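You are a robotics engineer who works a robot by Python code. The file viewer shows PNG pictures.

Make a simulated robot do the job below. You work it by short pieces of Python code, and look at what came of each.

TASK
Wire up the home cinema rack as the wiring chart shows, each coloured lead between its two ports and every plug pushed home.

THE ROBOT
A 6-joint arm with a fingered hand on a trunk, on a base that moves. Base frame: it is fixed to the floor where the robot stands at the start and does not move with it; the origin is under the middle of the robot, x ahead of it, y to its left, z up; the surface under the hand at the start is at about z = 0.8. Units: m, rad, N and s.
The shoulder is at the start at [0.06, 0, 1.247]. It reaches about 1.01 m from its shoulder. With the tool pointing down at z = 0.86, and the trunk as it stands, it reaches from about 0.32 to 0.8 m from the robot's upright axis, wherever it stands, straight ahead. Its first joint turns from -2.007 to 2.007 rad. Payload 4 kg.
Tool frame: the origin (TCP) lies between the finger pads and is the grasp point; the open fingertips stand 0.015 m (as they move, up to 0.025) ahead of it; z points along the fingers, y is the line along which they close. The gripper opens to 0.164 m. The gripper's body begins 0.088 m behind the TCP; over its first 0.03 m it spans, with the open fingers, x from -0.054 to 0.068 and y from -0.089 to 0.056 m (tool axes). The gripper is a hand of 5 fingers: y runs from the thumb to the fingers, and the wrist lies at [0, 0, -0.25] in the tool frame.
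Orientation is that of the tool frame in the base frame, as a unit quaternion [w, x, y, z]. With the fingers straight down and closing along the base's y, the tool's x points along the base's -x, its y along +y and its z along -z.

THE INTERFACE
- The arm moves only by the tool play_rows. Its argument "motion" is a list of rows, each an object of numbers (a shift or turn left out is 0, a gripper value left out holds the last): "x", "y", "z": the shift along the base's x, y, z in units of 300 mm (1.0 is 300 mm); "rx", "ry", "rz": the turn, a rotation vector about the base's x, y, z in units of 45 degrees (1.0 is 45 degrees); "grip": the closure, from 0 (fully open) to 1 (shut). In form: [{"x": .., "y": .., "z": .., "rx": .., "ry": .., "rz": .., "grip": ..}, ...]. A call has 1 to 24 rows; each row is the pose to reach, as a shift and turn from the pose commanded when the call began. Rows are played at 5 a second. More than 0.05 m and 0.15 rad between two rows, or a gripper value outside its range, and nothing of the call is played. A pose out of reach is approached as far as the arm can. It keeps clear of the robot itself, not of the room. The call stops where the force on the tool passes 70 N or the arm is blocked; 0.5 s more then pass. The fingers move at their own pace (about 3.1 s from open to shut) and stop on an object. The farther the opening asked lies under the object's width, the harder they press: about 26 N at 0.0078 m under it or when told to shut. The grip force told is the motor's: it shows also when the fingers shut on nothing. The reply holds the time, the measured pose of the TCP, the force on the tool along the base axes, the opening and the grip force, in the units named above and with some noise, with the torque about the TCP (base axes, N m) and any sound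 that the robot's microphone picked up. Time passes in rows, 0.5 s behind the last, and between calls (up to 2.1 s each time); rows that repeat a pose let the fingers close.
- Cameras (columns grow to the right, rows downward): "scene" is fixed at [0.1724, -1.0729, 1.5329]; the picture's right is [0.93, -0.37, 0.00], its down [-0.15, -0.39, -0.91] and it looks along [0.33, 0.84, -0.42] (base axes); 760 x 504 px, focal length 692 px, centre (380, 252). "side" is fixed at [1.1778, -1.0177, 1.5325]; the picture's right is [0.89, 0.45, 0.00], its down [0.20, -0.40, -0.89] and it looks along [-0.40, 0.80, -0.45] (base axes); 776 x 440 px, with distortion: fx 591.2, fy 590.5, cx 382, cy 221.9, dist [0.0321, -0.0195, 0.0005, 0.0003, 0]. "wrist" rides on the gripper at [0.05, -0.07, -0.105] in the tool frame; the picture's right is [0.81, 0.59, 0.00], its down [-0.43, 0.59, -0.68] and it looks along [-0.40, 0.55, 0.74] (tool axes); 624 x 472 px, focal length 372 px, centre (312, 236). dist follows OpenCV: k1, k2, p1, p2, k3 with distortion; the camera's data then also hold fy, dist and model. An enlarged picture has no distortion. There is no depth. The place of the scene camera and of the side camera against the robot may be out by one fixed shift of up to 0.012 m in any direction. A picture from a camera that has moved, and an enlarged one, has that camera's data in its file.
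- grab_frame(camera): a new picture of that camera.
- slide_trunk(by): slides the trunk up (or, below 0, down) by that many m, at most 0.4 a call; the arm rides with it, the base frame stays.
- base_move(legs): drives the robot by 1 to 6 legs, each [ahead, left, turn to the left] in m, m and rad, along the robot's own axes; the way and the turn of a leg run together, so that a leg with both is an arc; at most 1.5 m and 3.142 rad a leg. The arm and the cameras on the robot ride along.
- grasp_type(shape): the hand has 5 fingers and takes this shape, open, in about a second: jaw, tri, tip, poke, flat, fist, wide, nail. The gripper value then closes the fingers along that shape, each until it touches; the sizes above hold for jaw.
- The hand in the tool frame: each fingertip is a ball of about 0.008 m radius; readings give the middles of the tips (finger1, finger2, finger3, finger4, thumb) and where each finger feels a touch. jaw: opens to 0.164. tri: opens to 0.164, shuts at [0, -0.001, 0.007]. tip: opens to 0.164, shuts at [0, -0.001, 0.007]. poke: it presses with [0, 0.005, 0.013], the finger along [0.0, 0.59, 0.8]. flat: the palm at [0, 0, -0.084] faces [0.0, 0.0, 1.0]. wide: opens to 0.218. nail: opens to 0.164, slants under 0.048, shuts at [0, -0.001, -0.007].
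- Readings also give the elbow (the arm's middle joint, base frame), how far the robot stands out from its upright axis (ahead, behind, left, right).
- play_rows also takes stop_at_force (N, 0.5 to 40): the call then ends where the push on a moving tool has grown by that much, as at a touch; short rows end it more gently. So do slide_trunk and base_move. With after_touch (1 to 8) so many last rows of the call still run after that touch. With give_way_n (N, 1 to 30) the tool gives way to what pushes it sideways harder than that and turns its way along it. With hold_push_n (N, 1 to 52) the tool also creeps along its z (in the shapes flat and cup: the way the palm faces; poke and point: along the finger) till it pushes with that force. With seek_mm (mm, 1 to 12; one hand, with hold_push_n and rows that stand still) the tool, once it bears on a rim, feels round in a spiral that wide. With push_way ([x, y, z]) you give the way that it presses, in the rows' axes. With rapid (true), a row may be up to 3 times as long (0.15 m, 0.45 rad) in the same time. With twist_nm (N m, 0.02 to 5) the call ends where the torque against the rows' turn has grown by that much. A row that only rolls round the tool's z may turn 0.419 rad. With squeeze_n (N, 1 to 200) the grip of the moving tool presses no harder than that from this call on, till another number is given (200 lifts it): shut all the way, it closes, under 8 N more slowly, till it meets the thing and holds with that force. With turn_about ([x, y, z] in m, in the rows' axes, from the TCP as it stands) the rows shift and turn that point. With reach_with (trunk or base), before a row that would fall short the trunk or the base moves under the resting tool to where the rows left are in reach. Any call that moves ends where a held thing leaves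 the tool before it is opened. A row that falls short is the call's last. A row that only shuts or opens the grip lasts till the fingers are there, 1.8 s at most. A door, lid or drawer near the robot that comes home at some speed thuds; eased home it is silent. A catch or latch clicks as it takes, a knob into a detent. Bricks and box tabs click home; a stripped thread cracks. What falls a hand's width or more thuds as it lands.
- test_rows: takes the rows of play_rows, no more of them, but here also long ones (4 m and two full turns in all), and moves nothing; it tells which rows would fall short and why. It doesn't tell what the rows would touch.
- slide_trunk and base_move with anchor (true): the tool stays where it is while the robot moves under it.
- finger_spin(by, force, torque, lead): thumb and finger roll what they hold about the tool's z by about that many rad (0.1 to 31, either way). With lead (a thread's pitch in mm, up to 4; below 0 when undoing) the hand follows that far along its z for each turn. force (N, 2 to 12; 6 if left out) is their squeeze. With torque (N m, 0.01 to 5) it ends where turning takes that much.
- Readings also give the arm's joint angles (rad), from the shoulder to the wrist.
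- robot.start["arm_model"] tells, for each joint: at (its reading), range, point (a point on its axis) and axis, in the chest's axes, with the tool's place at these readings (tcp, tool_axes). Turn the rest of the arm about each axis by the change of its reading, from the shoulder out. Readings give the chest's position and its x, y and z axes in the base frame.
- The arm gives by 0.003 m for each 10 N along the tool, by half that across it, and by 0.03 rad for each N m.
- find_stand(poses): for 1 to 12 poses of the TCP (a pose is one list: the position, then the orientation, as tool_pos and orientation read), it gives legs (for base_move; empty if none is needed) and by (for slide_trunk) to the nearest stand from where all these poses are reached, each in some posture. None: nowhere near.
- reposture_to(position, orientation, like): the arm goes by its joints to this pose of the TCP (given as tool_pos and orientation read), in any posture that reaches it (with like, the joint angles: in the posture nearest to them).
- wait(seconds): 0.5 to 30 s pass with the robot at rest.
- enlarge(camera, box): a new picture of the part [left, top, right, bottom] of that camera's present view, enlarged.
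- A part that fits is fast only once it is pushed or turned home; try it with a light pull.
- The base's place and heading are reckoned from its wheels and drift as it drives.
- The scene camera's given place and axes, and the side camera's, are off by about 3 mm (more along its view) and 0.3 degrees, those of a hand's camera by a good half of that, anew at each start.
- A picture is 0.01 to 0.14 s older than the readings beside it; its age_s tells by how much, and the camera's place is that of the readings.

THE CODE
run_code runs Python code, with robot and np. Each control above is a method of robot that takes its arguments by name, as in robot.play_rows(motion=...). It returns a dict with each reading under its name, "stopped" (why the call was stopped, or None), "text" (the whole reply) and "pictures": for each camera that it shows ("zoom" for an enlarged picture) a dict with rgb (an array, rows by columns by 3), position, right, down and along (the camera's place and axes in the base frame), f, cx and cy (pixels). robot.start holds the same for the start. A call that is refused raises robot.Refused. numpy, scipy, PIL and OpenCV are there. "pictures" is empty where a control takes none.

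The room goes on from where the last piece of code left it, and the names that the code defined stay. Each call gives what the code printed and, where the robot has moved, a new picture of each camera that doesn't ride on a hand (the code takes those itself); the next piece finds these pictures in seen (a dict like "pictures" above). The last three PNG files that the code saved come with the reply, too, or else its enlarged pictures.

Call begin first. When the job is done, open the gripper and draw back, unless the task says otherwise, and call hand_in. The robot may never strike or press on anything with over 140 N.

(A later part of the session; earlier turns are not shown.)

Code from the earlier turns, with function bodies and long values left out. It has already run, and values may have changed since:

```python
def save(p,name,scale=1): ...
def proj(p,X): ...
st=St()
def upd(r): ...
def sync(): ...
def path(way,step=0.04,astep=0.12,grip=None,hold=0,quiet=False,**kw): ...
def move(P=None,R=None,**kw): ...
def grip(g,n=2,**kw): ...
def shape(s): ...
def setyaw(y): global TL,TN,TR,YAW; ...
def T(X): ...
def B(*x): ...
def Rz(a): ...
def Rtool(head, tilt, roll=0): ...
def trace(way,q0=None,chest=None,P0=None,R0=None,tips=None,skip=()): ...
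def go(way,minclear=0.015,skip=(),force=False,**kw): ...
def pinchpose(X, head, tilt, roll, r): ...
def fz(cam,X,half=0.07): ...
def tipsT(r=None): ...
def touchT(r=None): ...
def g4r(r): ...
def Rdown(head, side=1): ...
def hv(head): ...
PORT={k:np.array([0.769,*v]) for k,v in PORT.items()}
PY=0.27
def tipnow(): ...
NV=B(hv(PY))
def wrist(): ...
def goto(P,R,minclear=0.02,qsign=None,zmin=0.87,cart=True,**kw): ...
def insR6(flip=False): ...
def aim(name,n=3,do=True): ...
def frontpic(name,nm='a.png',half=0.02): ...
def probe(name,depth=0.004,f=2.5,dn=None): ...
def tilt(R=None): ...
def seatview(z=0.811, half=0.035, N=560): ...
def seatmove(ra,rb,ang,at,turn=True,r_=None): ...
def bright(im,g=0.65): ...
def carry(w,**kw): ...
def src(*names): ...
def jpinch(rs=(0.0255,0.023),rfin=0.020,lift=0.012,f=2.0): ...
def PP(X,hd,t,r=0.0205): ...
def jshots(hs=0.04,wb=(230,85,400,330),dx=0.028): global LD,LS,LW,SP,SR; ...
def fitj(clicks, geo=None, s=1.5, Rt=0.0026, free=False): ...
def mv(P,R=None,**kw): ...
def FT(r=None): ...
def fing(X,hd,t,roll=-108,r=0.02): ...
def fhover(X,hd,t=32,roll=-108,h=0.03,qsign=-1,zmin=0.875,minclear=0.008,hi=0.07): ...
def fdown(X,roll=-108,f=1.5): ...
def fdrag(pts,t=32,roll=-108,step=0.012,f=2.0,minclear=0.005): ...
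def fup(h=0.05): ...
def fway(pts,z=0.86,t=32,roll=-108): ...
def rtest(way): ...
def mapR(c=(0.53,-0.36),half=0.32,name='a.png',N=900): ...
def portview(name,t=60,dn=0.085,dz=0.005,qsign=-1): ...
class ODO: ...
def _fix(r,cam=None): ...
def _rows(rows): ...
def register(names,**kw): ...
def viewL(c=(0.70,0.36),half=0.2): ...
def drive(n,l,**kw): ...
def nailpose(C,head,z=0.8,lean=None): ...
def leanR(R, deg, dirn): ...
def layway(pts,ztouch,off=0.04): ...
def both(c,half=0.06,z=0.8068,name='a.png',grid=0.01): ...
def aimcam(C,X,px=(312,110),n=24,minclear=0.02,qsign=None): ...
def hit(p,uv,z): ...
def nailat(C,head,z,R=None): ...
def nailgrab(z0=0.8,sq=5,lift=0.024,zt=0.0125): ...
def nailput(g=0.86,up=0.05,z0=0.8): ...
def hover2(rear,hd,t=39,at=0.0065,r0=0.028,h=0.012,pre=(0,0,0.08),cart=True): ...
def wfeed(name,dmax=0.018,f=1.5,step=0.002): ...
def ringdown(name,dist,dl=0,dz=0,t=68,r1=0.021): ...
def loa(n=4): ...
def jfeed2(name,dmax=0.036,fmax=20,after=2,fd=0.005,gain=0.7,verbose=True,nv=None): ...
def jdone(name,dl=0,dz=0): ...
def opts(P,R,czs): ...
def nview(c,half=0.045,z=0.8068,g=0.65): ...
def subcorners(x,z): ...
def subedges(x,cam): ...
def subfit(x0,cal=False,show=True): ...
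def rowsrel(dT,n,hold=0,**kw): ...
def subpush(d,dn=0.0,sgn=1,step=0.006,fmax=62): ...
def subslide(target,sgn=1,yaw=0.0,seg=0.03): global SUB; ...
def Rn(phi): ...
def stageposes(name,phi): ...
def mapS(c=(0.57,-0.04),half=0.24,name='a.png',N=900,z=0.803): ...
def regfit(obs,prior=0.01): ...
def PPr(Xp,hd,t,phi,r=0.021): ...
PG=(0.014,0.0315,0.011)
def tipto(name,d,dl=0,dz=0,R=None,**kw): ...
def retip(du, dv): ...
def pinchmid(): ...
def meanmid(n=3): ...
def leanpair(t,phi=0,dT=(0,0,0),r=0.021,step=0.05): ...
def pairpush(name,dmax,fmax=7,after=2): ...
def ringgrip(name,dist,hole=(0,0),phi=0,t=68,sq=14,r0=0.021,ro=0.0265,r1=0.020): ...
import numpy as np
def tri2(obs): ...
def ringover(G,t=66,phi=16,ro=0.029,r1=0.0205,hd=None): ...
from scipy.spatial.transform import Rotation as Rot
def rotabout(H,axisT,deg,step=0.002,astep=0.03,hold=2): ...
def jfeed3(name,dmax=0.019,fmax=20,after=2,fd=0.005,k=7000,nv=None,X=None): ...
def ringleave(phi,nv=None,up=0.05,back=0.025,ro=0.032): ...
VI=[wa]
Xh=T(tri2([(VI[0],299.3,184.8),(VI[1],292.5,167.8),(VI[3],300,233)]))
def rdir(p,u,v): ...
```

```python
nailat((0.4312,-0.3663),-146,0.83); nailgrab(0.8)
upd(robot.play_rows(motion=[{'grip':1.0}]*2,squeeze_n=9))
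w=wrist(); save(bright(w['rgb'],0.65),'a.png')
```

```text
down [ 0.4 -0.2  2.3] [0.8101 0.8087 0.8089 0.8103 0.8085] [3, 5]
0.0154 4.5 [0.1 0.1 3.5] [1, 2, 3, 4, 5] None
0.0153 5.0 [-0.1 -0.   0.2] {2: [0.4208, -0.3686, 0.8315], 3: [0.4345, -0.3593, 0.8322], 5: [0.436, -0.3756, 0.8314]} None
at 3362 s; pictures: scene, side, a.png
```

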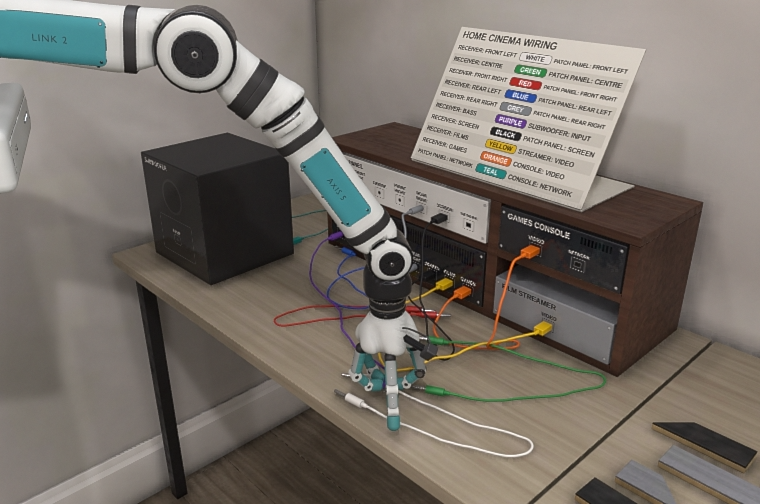

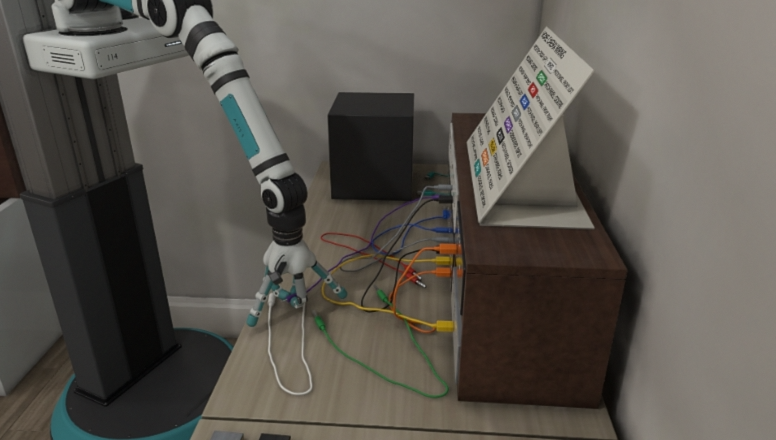

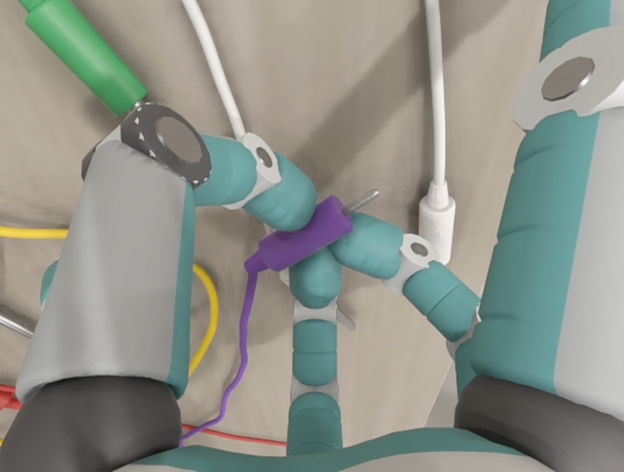

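```python
Wp=[(B(0.425,-0.355,0.87),Rdown(-146)),(B(0.405,-0.28,0.875),Rdown(-175)),(B(0.40,-0.18,0.875),Rdown(-225)),(B(0.405,-0.07,0.865),Rdown(-260)),(B(0.41,0.035,0.84),Rdown(-275))]
print(trace(Wp,skip=('table',)))
for p in Wp: r=path([p],step=0.012,astep=0.08,hold=0,quiet=True); print(FT().round(1),list(touchT()))
w=wrist(); save(bright(w['rgb'],0.65),'a.png')
```

```text
{'q': array([-0.52,  1.31,  0.  ,  1.59, -0.01,  0.24,  0.23]), 'margin': 0.25, 'maxstep': 0.08, 'err': 0.0, 'clear': {'sub': (0.058, 'tip')}}
[-0.3 -0.1 -0.5] [2, 3, 5]
[-0.6  0.  -0.1] [2, 3, 5]
[ 0.6 -0.1 -0.5] [2, 3, 5]
[ 0.1 -0.7 -0.4] [2, 3, 5]
[-0.6 -1.   0. ] [2, 3, 5]
at 3374 s; pictures: scene, side, a.png
```

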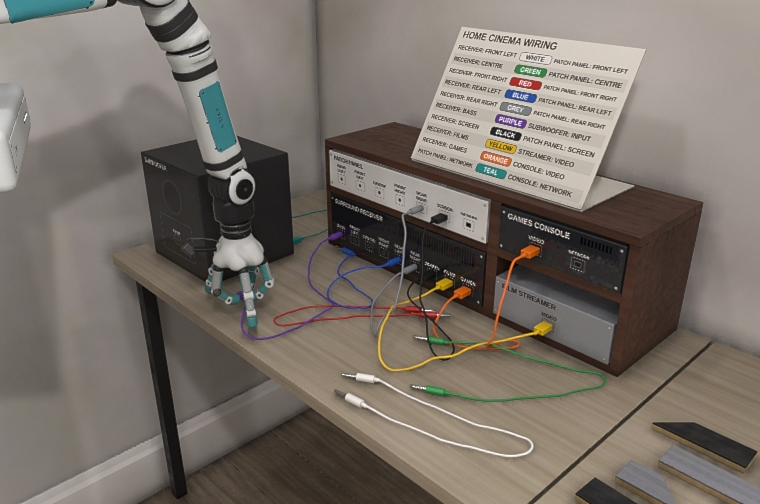

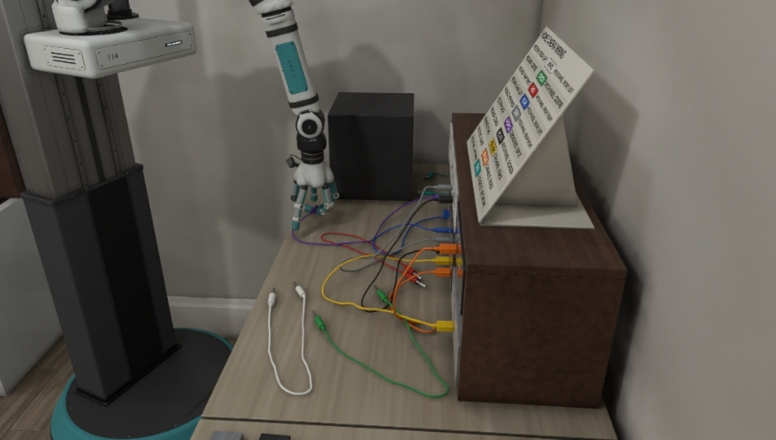

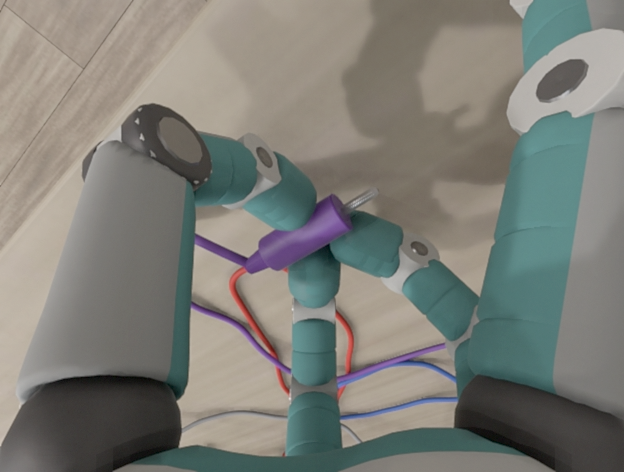

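```python
Wp=[(B(0.42,0.06,0.835),Rdown(-288))]; print(trace(Wp,skip=('table',)))
path(Wp,step=0.008,astep=0.06,hold=1,quiet=True); nailput(up=0.06)
w=nview((0.42,0.05),half=0.07)
```

```text
{'q': array([-0.56,  1.33,  0.  ,  1.53, -0.  ,  0.28,  0.49]), 'margin': 0.99, 'maxstep': 0.08, 'err': 0.0, 'clear': {'sub': (0.032, 'tip')}}
down [0.2 1.1 1.9] [0.8075 0.8202 0.8207 0.8088 0.8215] [1, 2, 3, 5]
0.0229 [] None
[]
at 3385 s; pictures: scene, side, a.png
```

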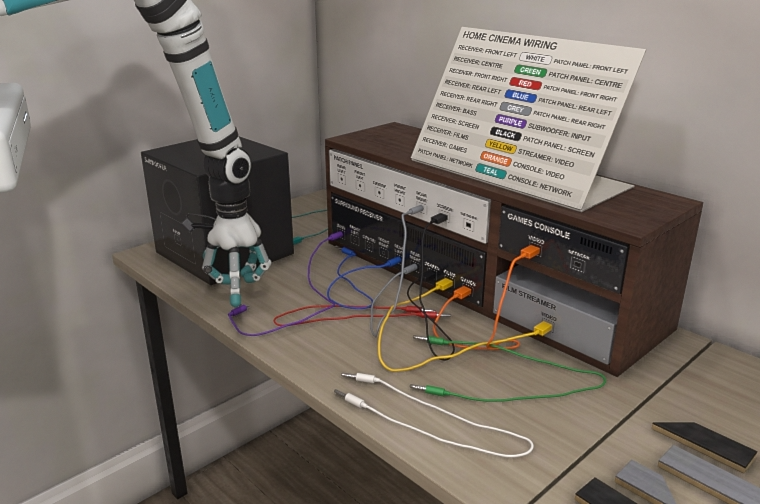

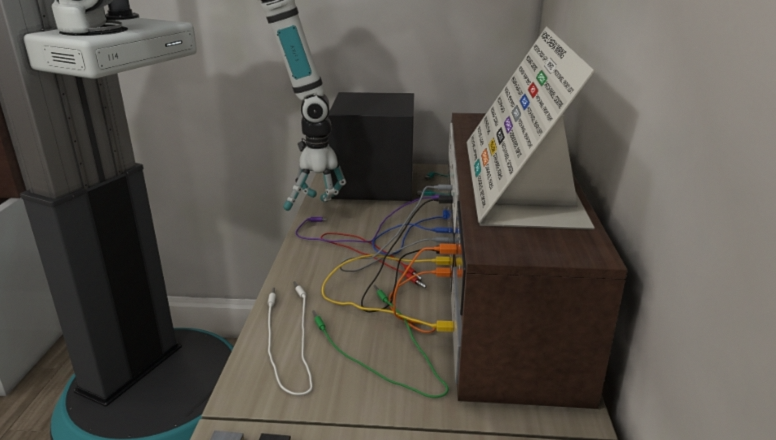

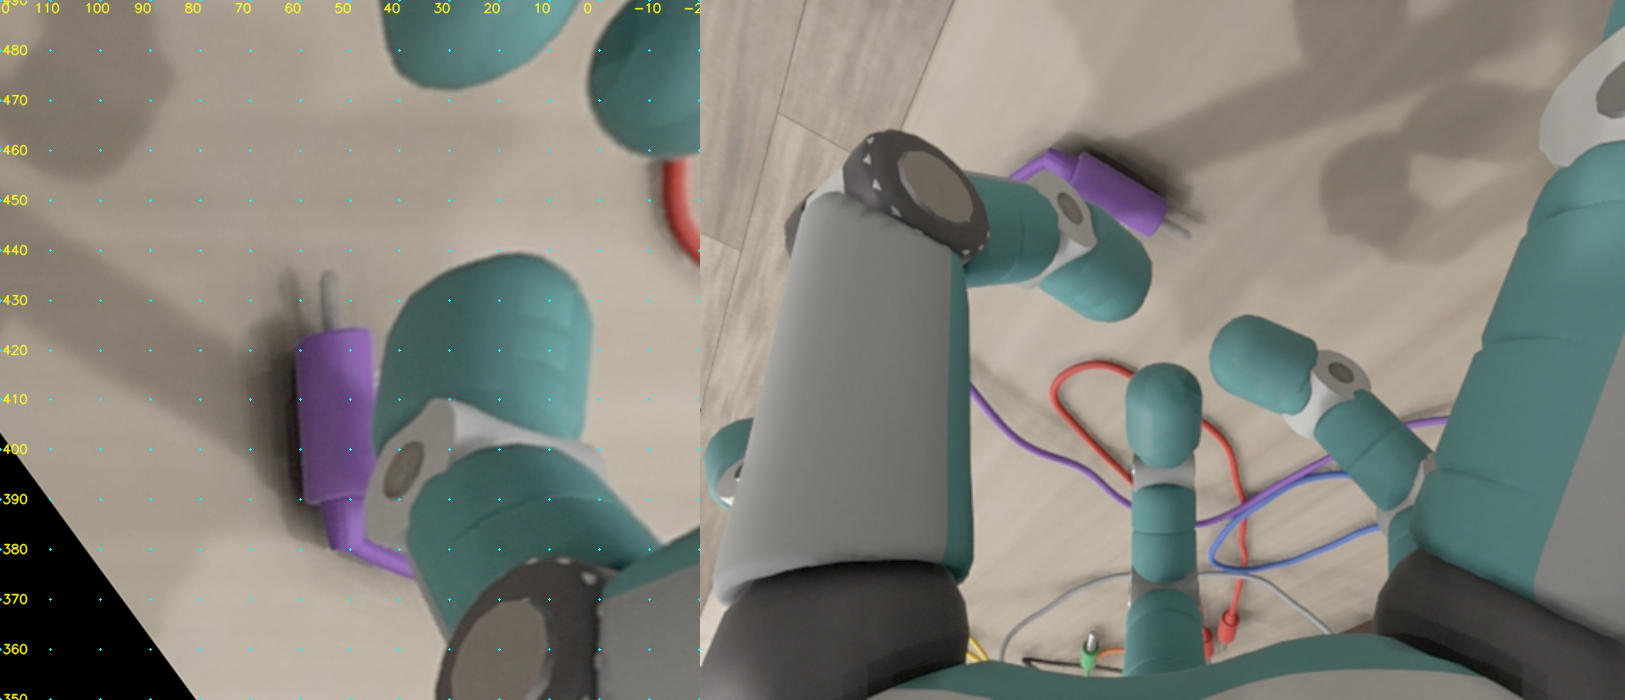

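```python
mv(st.P+B(0,-0.06,0.08),step=0.02,hold=0)
P,R=pinchpose(B(0.3965,0.0523,0.808),3,39,-72,0.028); opts(P,R,(st.r['chest position'][2],))
shape('jaw'); grip(g4r(0.028),2,squeeze_n=200)
goto(B(0.42,-0.03,0.97),R,qsign=-1,cart=False,zmin=0.92); print(st.r['joint angles'])
print(rtest([(P+[0,0,0.05],R),(P,R)]))
Wc=[PP((0.385,0.06,0.86),3,42),PP((0.345,0.15,0.875),3,42),PP((0.34,0.25,0.88),2,42),PP((0.345,0.321,0.882),1.3,42)]
print(rtest(Wc)); print(trace(Wc))
```

```text
1.4184 [(0.58, [-0.6, 1.44, 0.0, 1.86, 0.14, -0.83, 1.92], {'sub': (0.066, 'cam')})]
[-0.347, 1.016, 0.0, 2.187, -0.079, -0.742, 1.88]
every row is in reach
fingertips at the last pose, as now bent (base frame): [[0.386, 0.208, 0.839], [0.382, 0.178, 0.828], [0.357, 0.177, 0.809], [0.343, 0.207, 0.809], [0.361, 0.226, 0.828]]
every row is in reach
fingertips at the last pose, as now bent (base frame): [[0.235, 0.436, 0.911], [0.23, 0.406, 0.899], [0.206, 0.406, 0.879], [0.193, 0.436, 0.879], [0.21, 0.454, 0.899]]
{'q': array([-1.31,  1.28,  0.  ,  1.76,  1.  , -0.67,  1.76]), 'margin': 0.4, 'maxstep': 0.07, 'err': 0.0, 'clear': {'table': (0.049, 'tip'), 'sub': (0.031, 'knuckle')}}
at 3395 s; pictures: scene, side
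```

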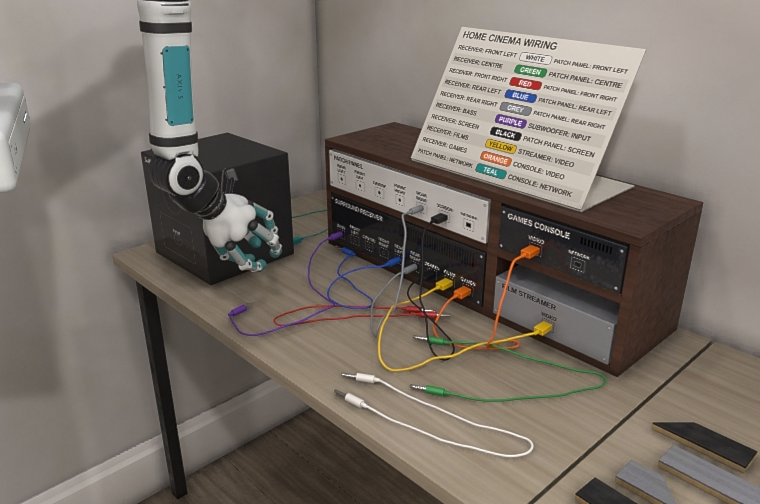

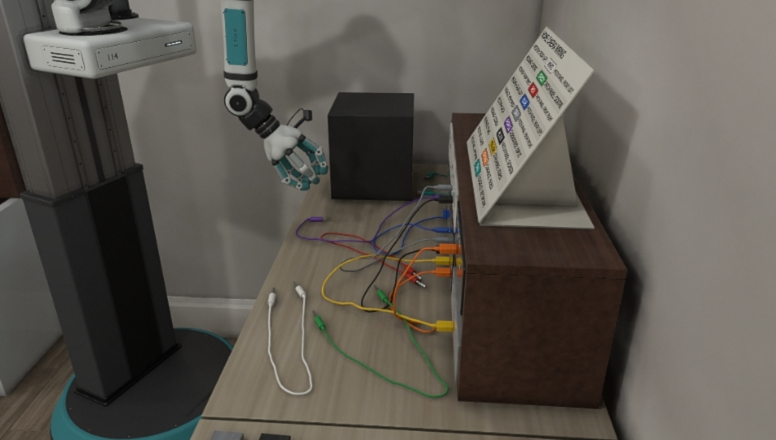

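```python
hover2((0.390,0.052),3)
```

```text
[0.3975 0.0523 0.8214] [-0.595, 1.401, 0.0, 1.89, 0.14, -0.827, 1.918]
at 3398 s; pictures: scene, side, a.png
```

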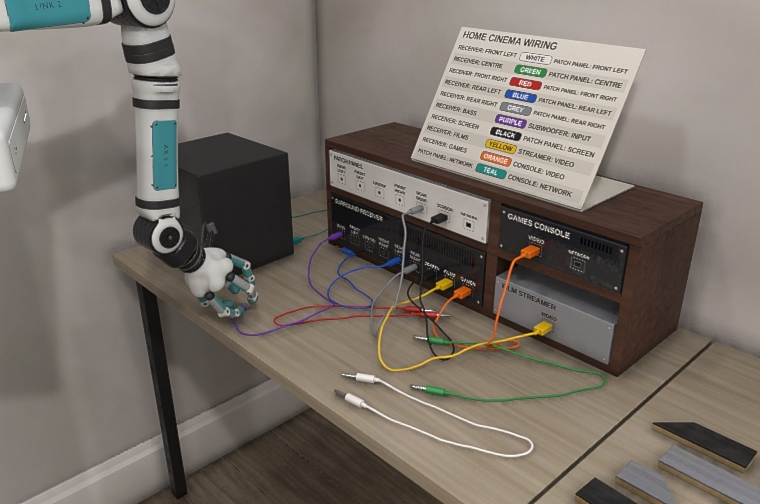

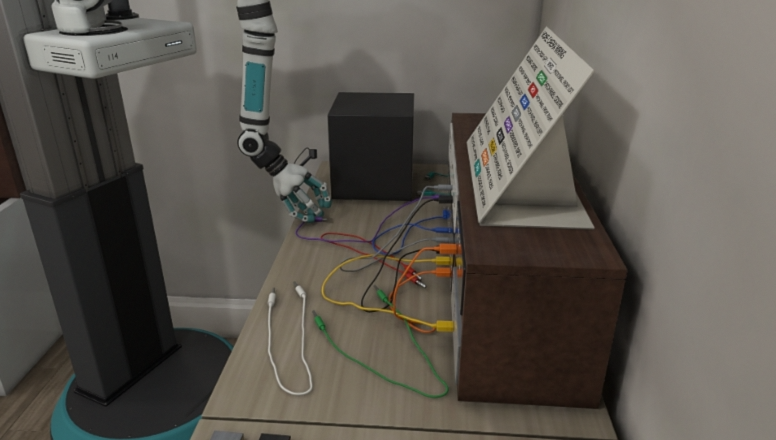

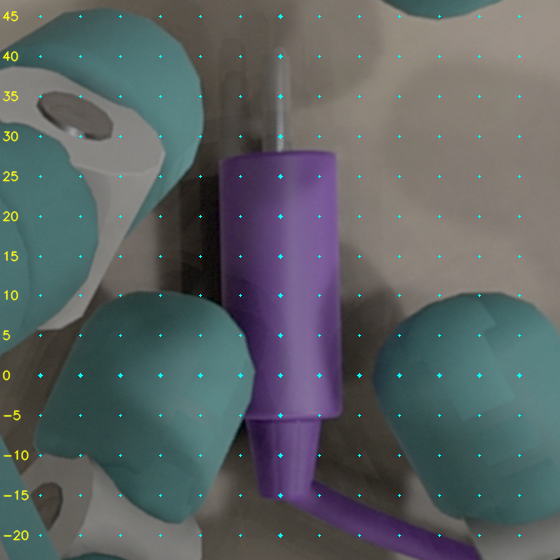

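```python
seatmove(-0.0052,-0.0003,1,0.007); jpinch(rs=(0.0255,),rfin=0.021,lift=0.008)
save(bright(seatview(0.815)),'a.png')
```

```text
[-0.2  0.7  3.3] [0.809  0.8088] {3: [0.3972, 0.036, 0.7991], 4: [0.3936, 0.0677, 0.8004]}
0.0255 [0.  0.1 3.4] [0.8085 0.8092] {3: [0.3963, 0.0376, 0.8009], 4: [0.3946, 0.0658, 0.8005]}
lift {3: [0.4026, 0.0455, 0.8146], 4: [0.401, 0.0583, 0.8157]} [[20.4, -5.9, 7.3], [11.8, 18.0, 5.9], [-11.6, 17.6, 6.5], [-19.7, -7.1, 6.7], [-0.2, -21.1, 7.8]]
at 3410 s; pictures: scene, side, a.png
```

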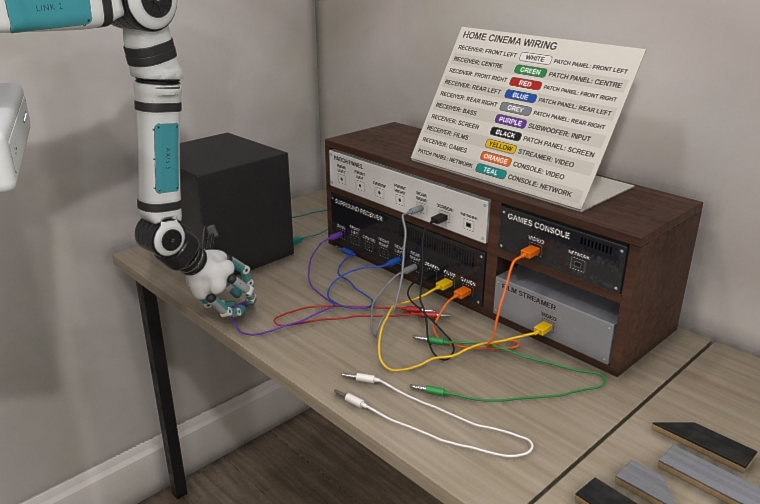

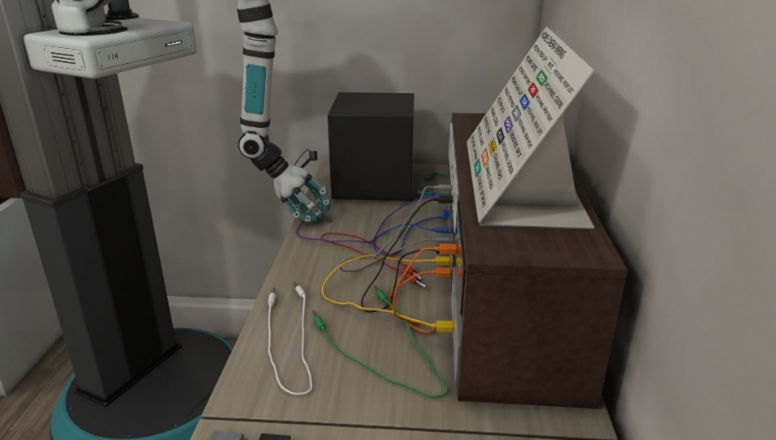

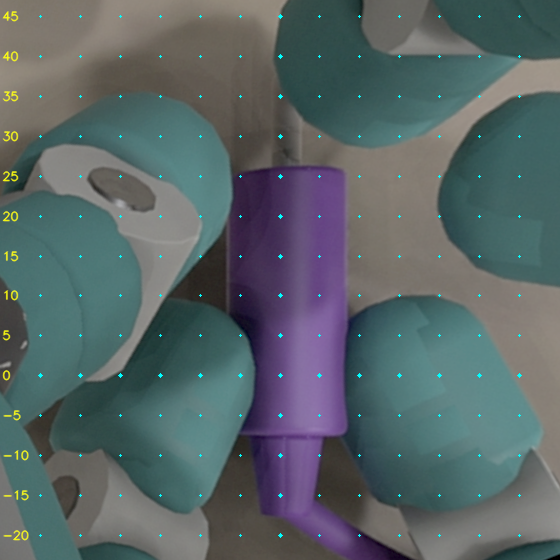

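```python
PY0,NV0=PY,NV.copy(); PY=1.3; NV=B(hv(PY))
Wc=[PP((0.39,0.06,0.84),3,39,0.021),PP((0.36,0.14,0.86),3,39,0.021),PP((0.355,0.24,0.87),2,39,0.021),PP((0.352,0.3195,0.881),1.3,39,0.021)]
print(trace(Wc))
for p in Wc: carry([p],hold=1,step=0.01); print(FT().round(1),list(touchT()))
robot.wait(seconds=1); sync(); jshots(hs=0.045)
```

```text
{'q': array([-1.28,  1.27,  0.  ,  1.74,  1.01, -0.6 ,  1.71]), 'margin': 0.57, 'maxstep': 0.07, 'err': 0.0, 'clear': {'table': (0.021, 'tip'), 'sub': (0.021, 'knuckle')}}
[-0.2 -0.6 -0.3] [3, 4]
[-0.1  0.2  0.4] [3, 4]
[ 0.5 -0.2 -0.4] [3, 4]
[ 0.2 -0.4  0.4] [3, 4]
at 3421 s; pictures: scene, side, a.png
```

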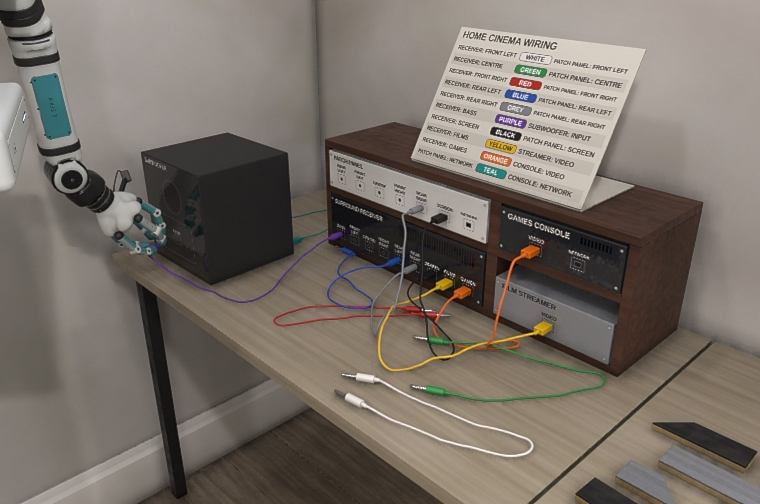

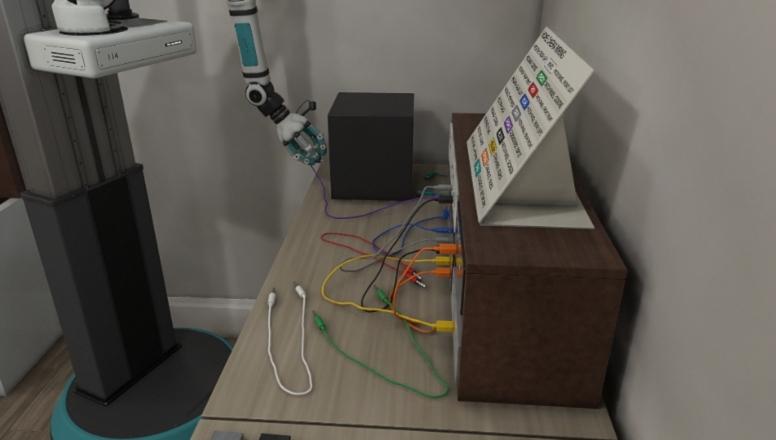

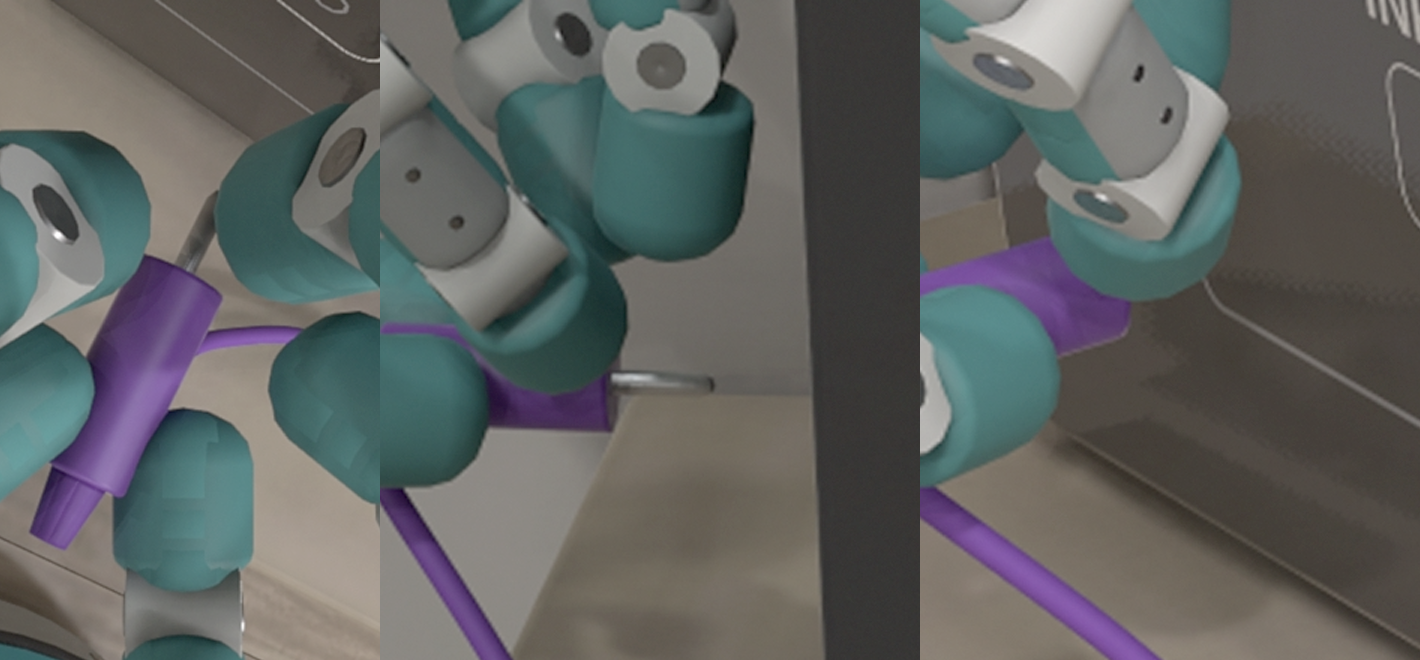

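```python
fitj({'w':{'a':(205,228),'f':(183,277),'r':(87,481),'e':(48,540)},'d':{'T':(715,384),'f':(612,381),'a':(490,378)},'s':{'a':(1060,295.5)}},geo=PG,Rt=0.0015)
print(tilt(insR6()), st.d)
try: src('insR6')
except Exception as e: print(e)
```

```text
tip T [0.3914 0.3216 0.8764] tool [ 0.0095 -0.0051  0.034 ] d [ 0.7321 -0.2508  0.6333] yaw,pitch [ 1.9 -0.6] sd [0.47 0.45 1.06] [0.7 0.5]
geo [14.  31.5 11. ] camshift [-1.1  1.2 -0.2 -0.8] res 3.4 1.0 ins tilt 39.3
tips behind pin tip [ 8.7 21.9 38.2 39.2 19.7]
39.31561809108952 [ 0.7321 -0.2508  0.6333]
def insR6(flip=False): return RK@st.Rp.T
at 3421 s; pictures: none, as the robot has not moved
```

```python
def Rl(deg,yaw=None): return Rot.from_rotvec(B(hv((PY if yaw is None else yaw)+90))*np.radians(deg)).as_matrix()
Rins=Rz(np.radians(PY-PY0))@insR6(); print(T(Rins@st.d))
Rins=Rl(-9)@Rins; print(T(Rins@st.d),tilt(Rins))
tipto('INPUT',0.008,R=Rins); print(((tipsT()-PORT['INPUT'])*1000).round(1))
m=aim('INPUT',n=2,do=False); frontpic('INPUT',half=0.016)
```

```text
[ 0.9997  0.0227 -0.    ]
[0.9874 0.0224 0.1564] 48.312059865157984
tip [-8.7 -0.8  0.4] [ 0.5 -0.  -0.1] [3, 4] 
[[-21.6  -3.1  26. ]
 [-32.9 -23.4  15.7]
 [-47.5 -14.9  -1.3]
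 [-47.5   9.5  -2.5]
 [-31.2  17.5  14.2]]
aim dn,dl,dz [[10.0, 1.9, 0.3], [10.0, 1.8, 0.3]] score 0.16 size [26.79 21.42]
at 3423 s; pictures: scene, side, a.png
```

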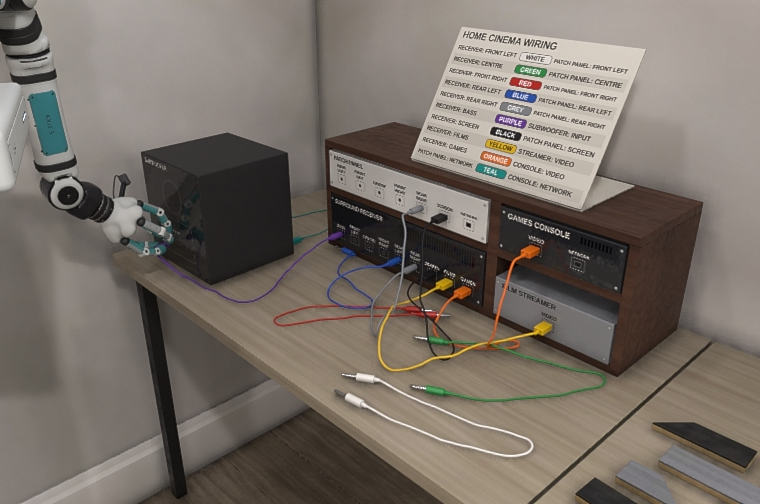

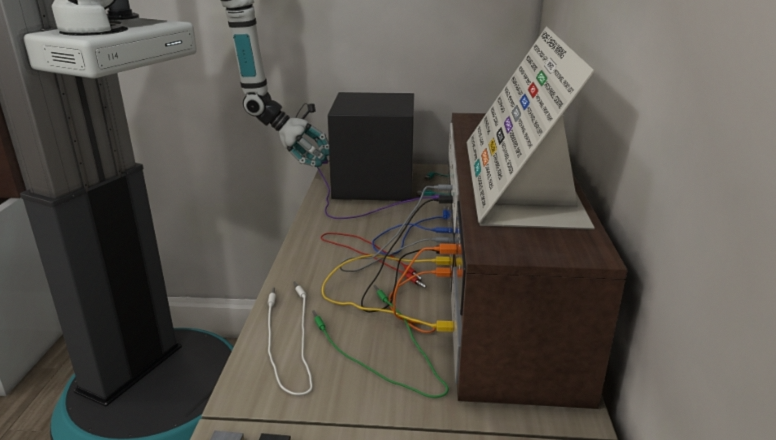

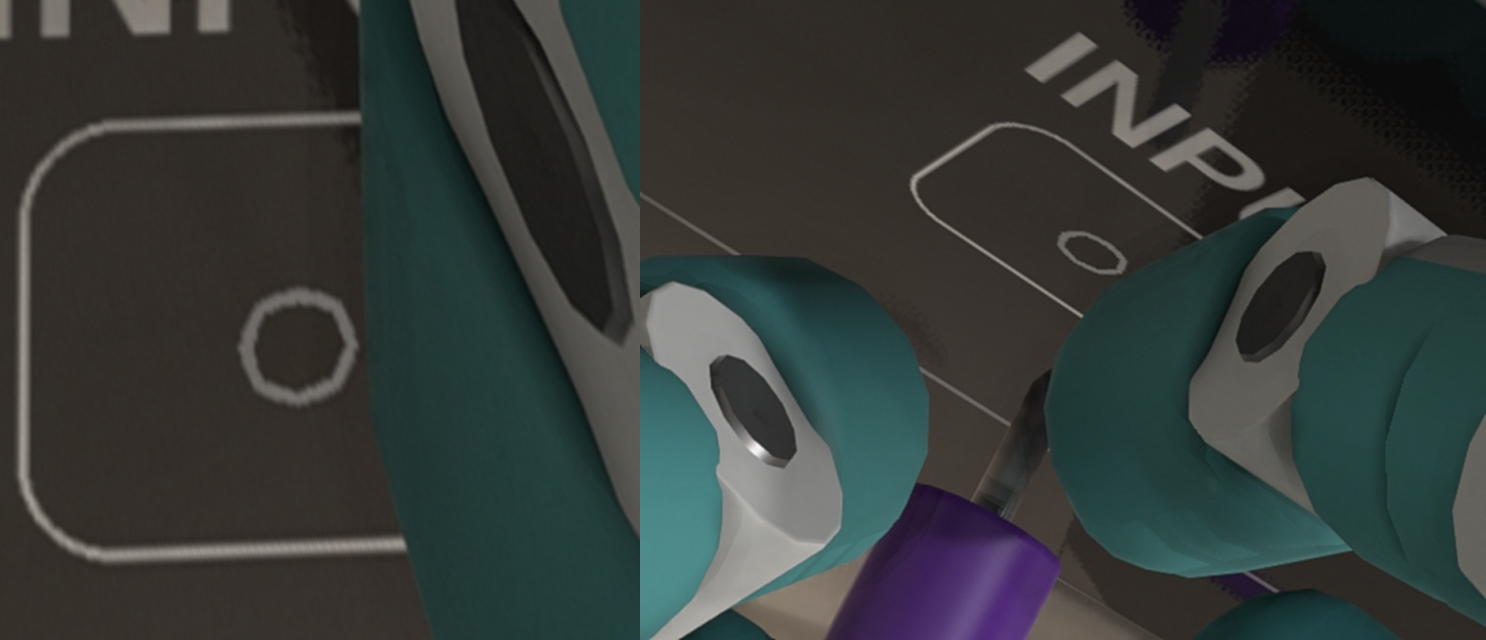

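```python
XI=PORT['INPUT']
mv(st.P+B(0.004,0.0016,-0.0003),step=0.002,hold=2)
ok=probe('INPUT',0.003,f=1.2)
print(((tipsT()-XI)*1000).round(1),list(touchT()))
m=aim('INPUT',n=1,do=False); frontpic('INPUT',half=0.016)
s=fz('side',B(XI-[0.02,0,0.0]),0.02); save(bright(s['rgb'],0.6),'b.png')
```

```text
-3.0 [ 0.2 -0.  -0.2] [] | -2.0 [0.1 0.1 0.1] [] | -1.0 [ 0.4 -0.2 -0.3] [] | 0.0 [-0.1  0.2 -0.1] [] | 1.0 [-0.1  0.1 -0.4] [] | 2.0 [-0.2  0.2 -0.3] [] | 3.0 [ 0.1 -0.1 -0.4] [] | free
[[-10.3  -1.5  26. ]
 [-21.6 -21.8  15.6]
 [-36.1 -13.8  -1.3]
 [-36.   11.5  -1.4]
 [-20.   19.1  14.2]] [3, 4]
aim dn,dl,dz [[-0.9, 0.5, 1.5]] score 0.05 size [27.05 21.14]
at 3430 s; pictures: scene, side, a.png, b.png
```

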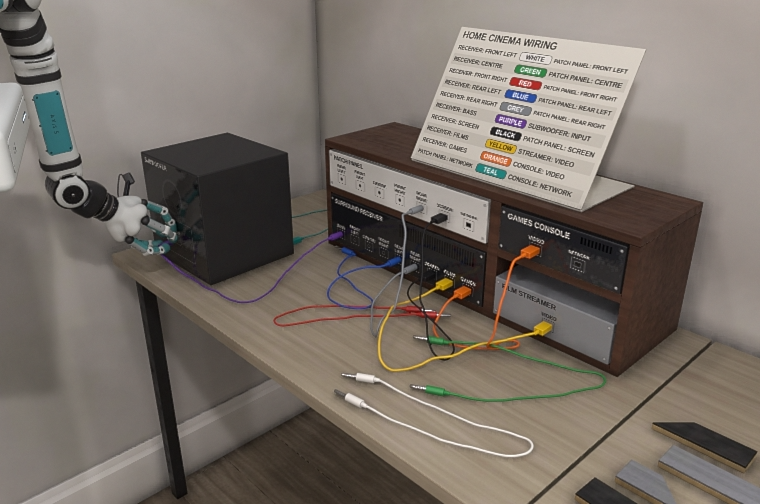

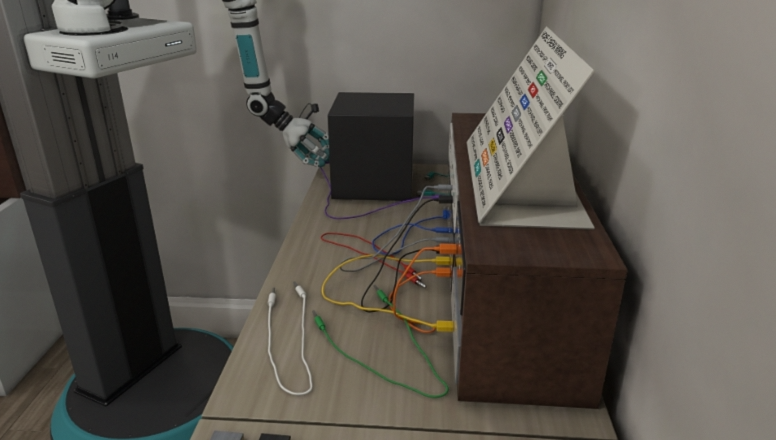

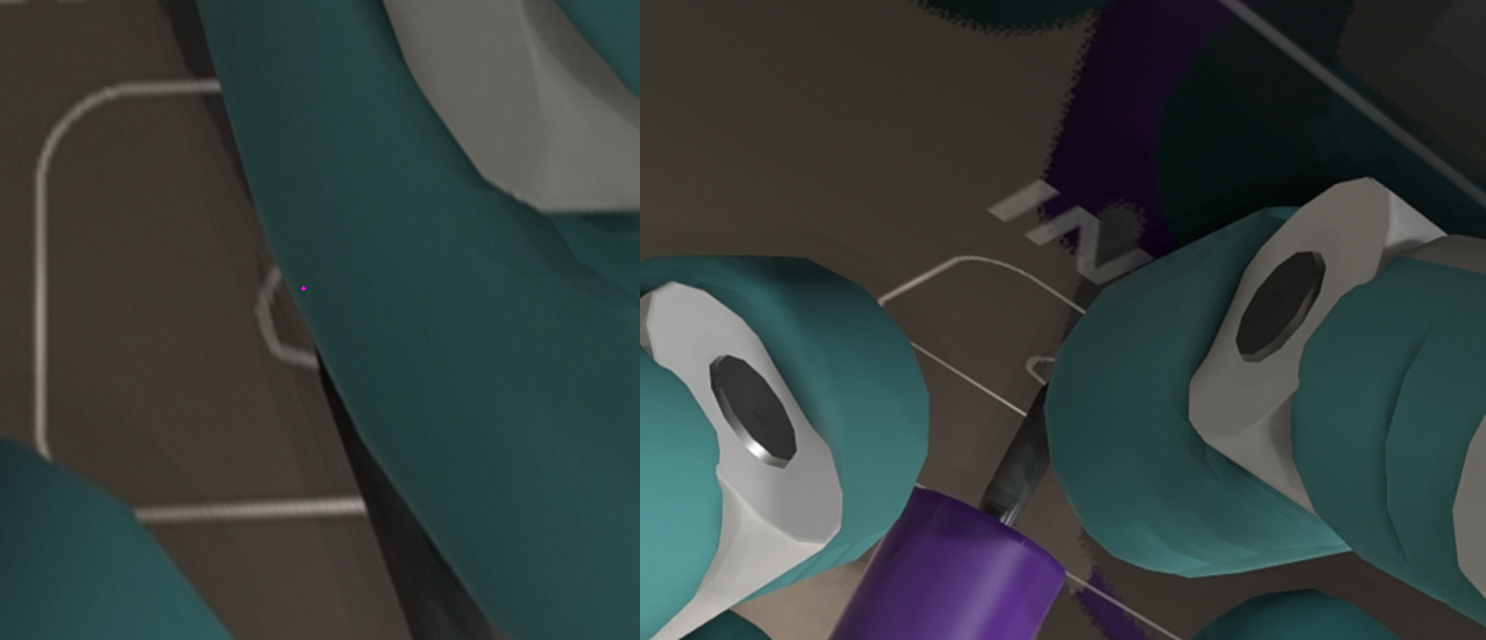

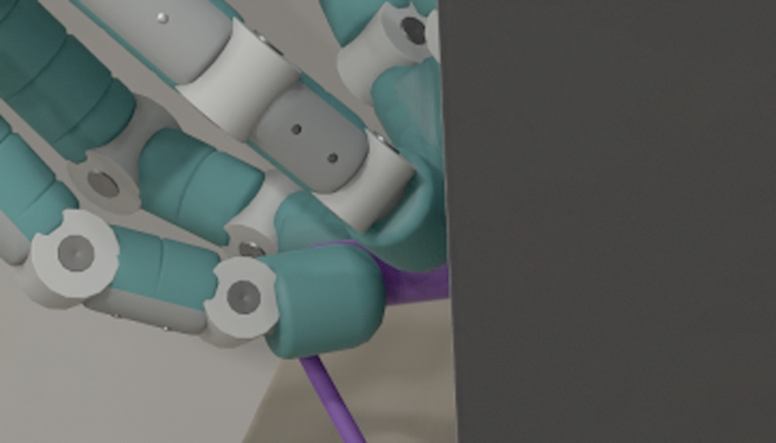

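```python
move(st.P+B(0,0.0008,0),hold=2,quiet=True)
for i in range(4):
    r=move(st.P+NV*0.001,hold=2,quiet=True); F=T(r['mean force']); print(((tipnow()-XI)*1000).round(1),F.round(1),list(touchT()))
    if -F[0]>1.2 or 1 in touchT(): break
print({k:((np.array(v)-XI)*1000).round(1).tolist() for k,v in touchT().items()})
m=aim('INPUT',n=1,do=False); frontpic('INPUT',half=0.016)
c=fz('scene',B(XI-[0.01,0,0.0]),0.02); save(bright(c['rgb'],0.5),'b.png')
```

```text
[ 2.8  2.2 -0.7] [0.1 0.4 0. ] [3, 4]
[ 2.8  3.1 -0.3] [-0.1  0.2 -0.1] [3, 4]
[4.4 1.7 0.9] [-1.2 -0.2 -0. ] [3, 4]
[5.  2.  1.1] [-2.4 -0.2 -0.7] [1, 3, 4]
{1: [0.0, 0.2, 48.2], 3: [-34.0, -6.4, -2.4], 4: [-33.9, 7.0, -2.3]}
aim dn,dl,dz [[-5.2, -0.1, 3.2]] score 0.05 size [26.99 20.79]
at 3434 s; pictures: scene, side, a.png, b.png
```

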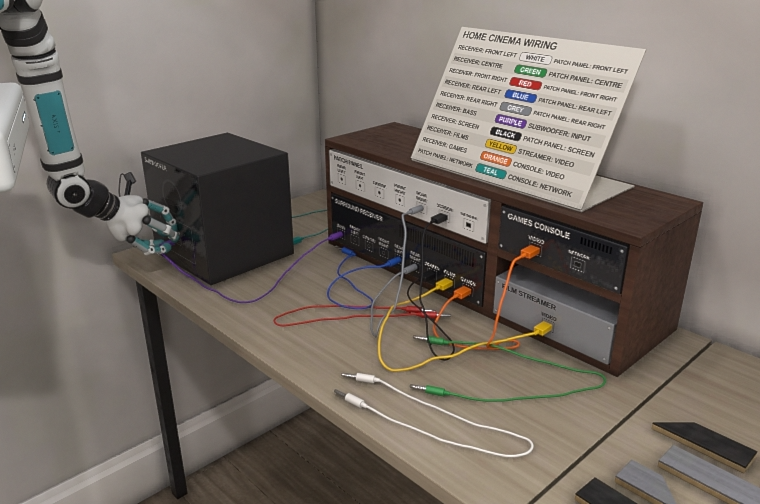

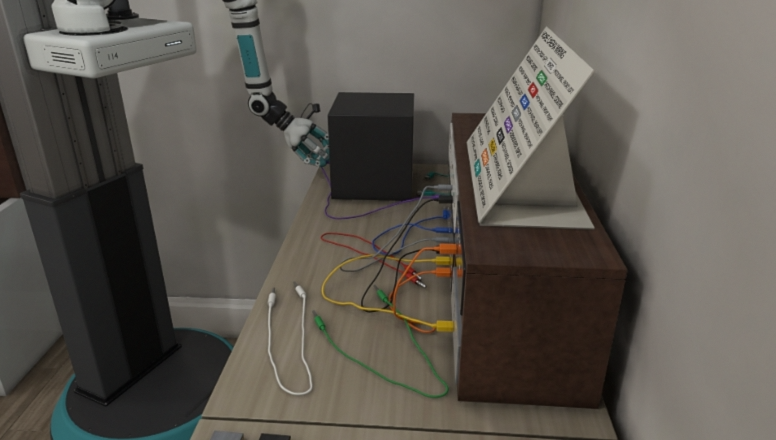

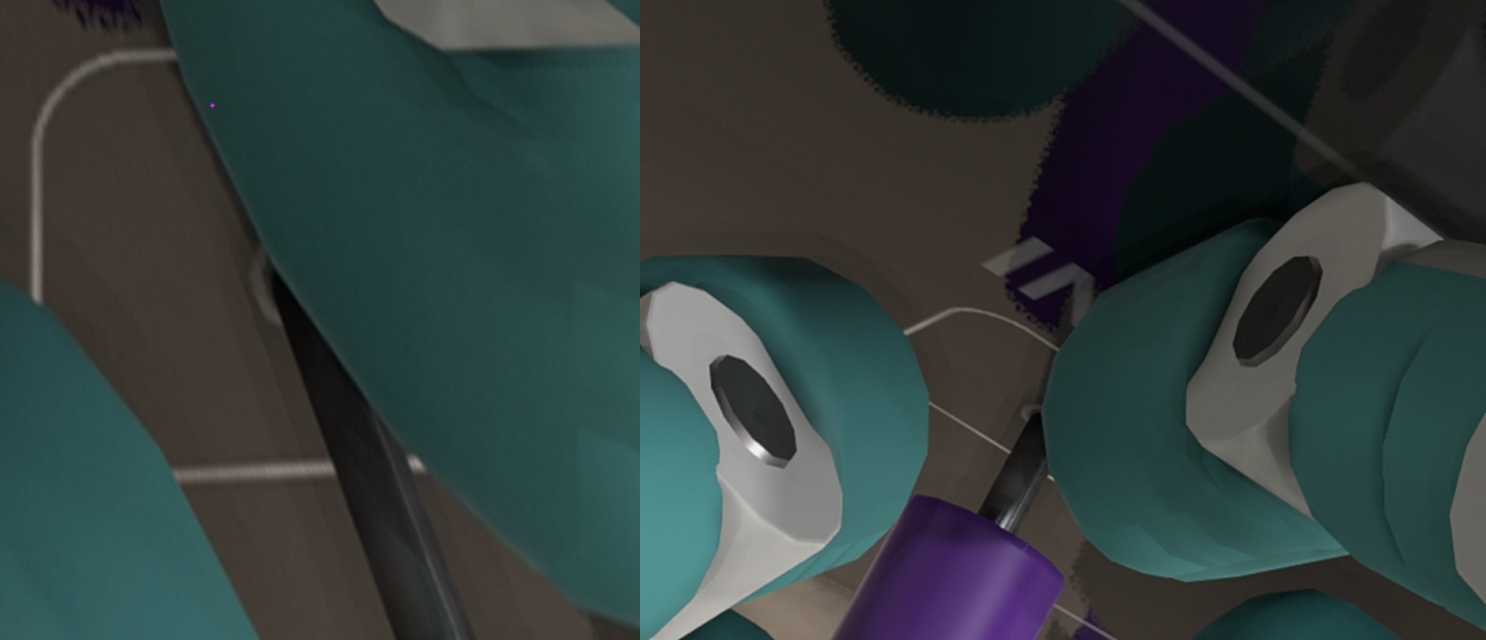

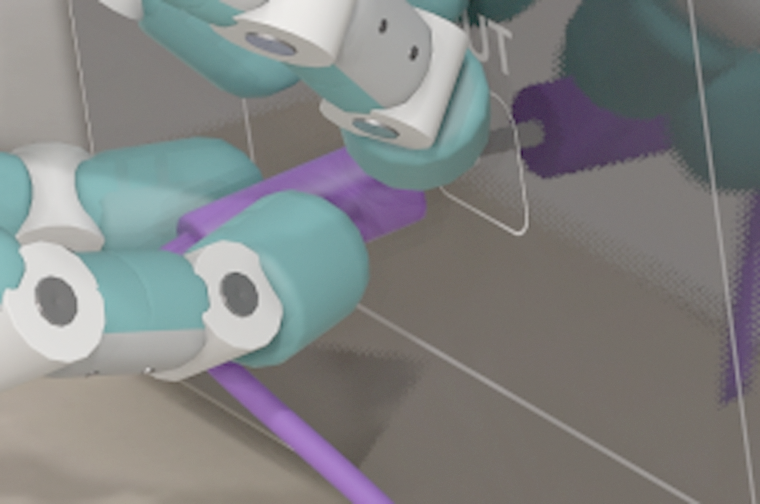

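```python
leanpair(54,0,dT=(0,0,0.001)); leanpair(61,0,dT=(0,0,0.0005))
print({k:((np.array(v)-XI)*1000).round(1).tolist() for k,v in touchT().items()})
pairpush('INPUT',0.009,fmax=4.2)
print({k:((np.array(v)-XI)*1000).round(1).tolist() for k,v in touchT().items()})
frontpic('INPUT',half=0.016)
c=fz('scene',B(XI-[0.01,0,0.0]),0.02); save(bright(c['rgb'],0.5),'b.png')
```

```text
0.53 {'sub': (-0.003, 'tip')}
54 [-0.9 -0.6 -0.7] {3: [0.3882, 0.3158, 0.8733], 4: [0.3872, 0.3291, 0.8752]} None
0.39 {'sub': (0.0, 'tip')}
61 [-1.6 -0.  -0.9] {3: [0.3875, 0.314, 0.8775], 4: [0.3867, 0.3276, 0.8778]} None
{3: [-33.5, -6.8, -1.5], 4: [-34.3, 6.8, -1.2]}
5.3 [-2.1, -0.3, -0.4] [3, 4] | 5.5 [-2.8, -0.2, -0.9] [3, 4] | 6.1 [-4.3, -0.4, -0.4] [3, 4]
{3: [-33.2, -6.4, -2.8], 4: [-31.9, 7.0, -2.6]}
at 3438 s; pictures: scene, side, a.png, b.png
```

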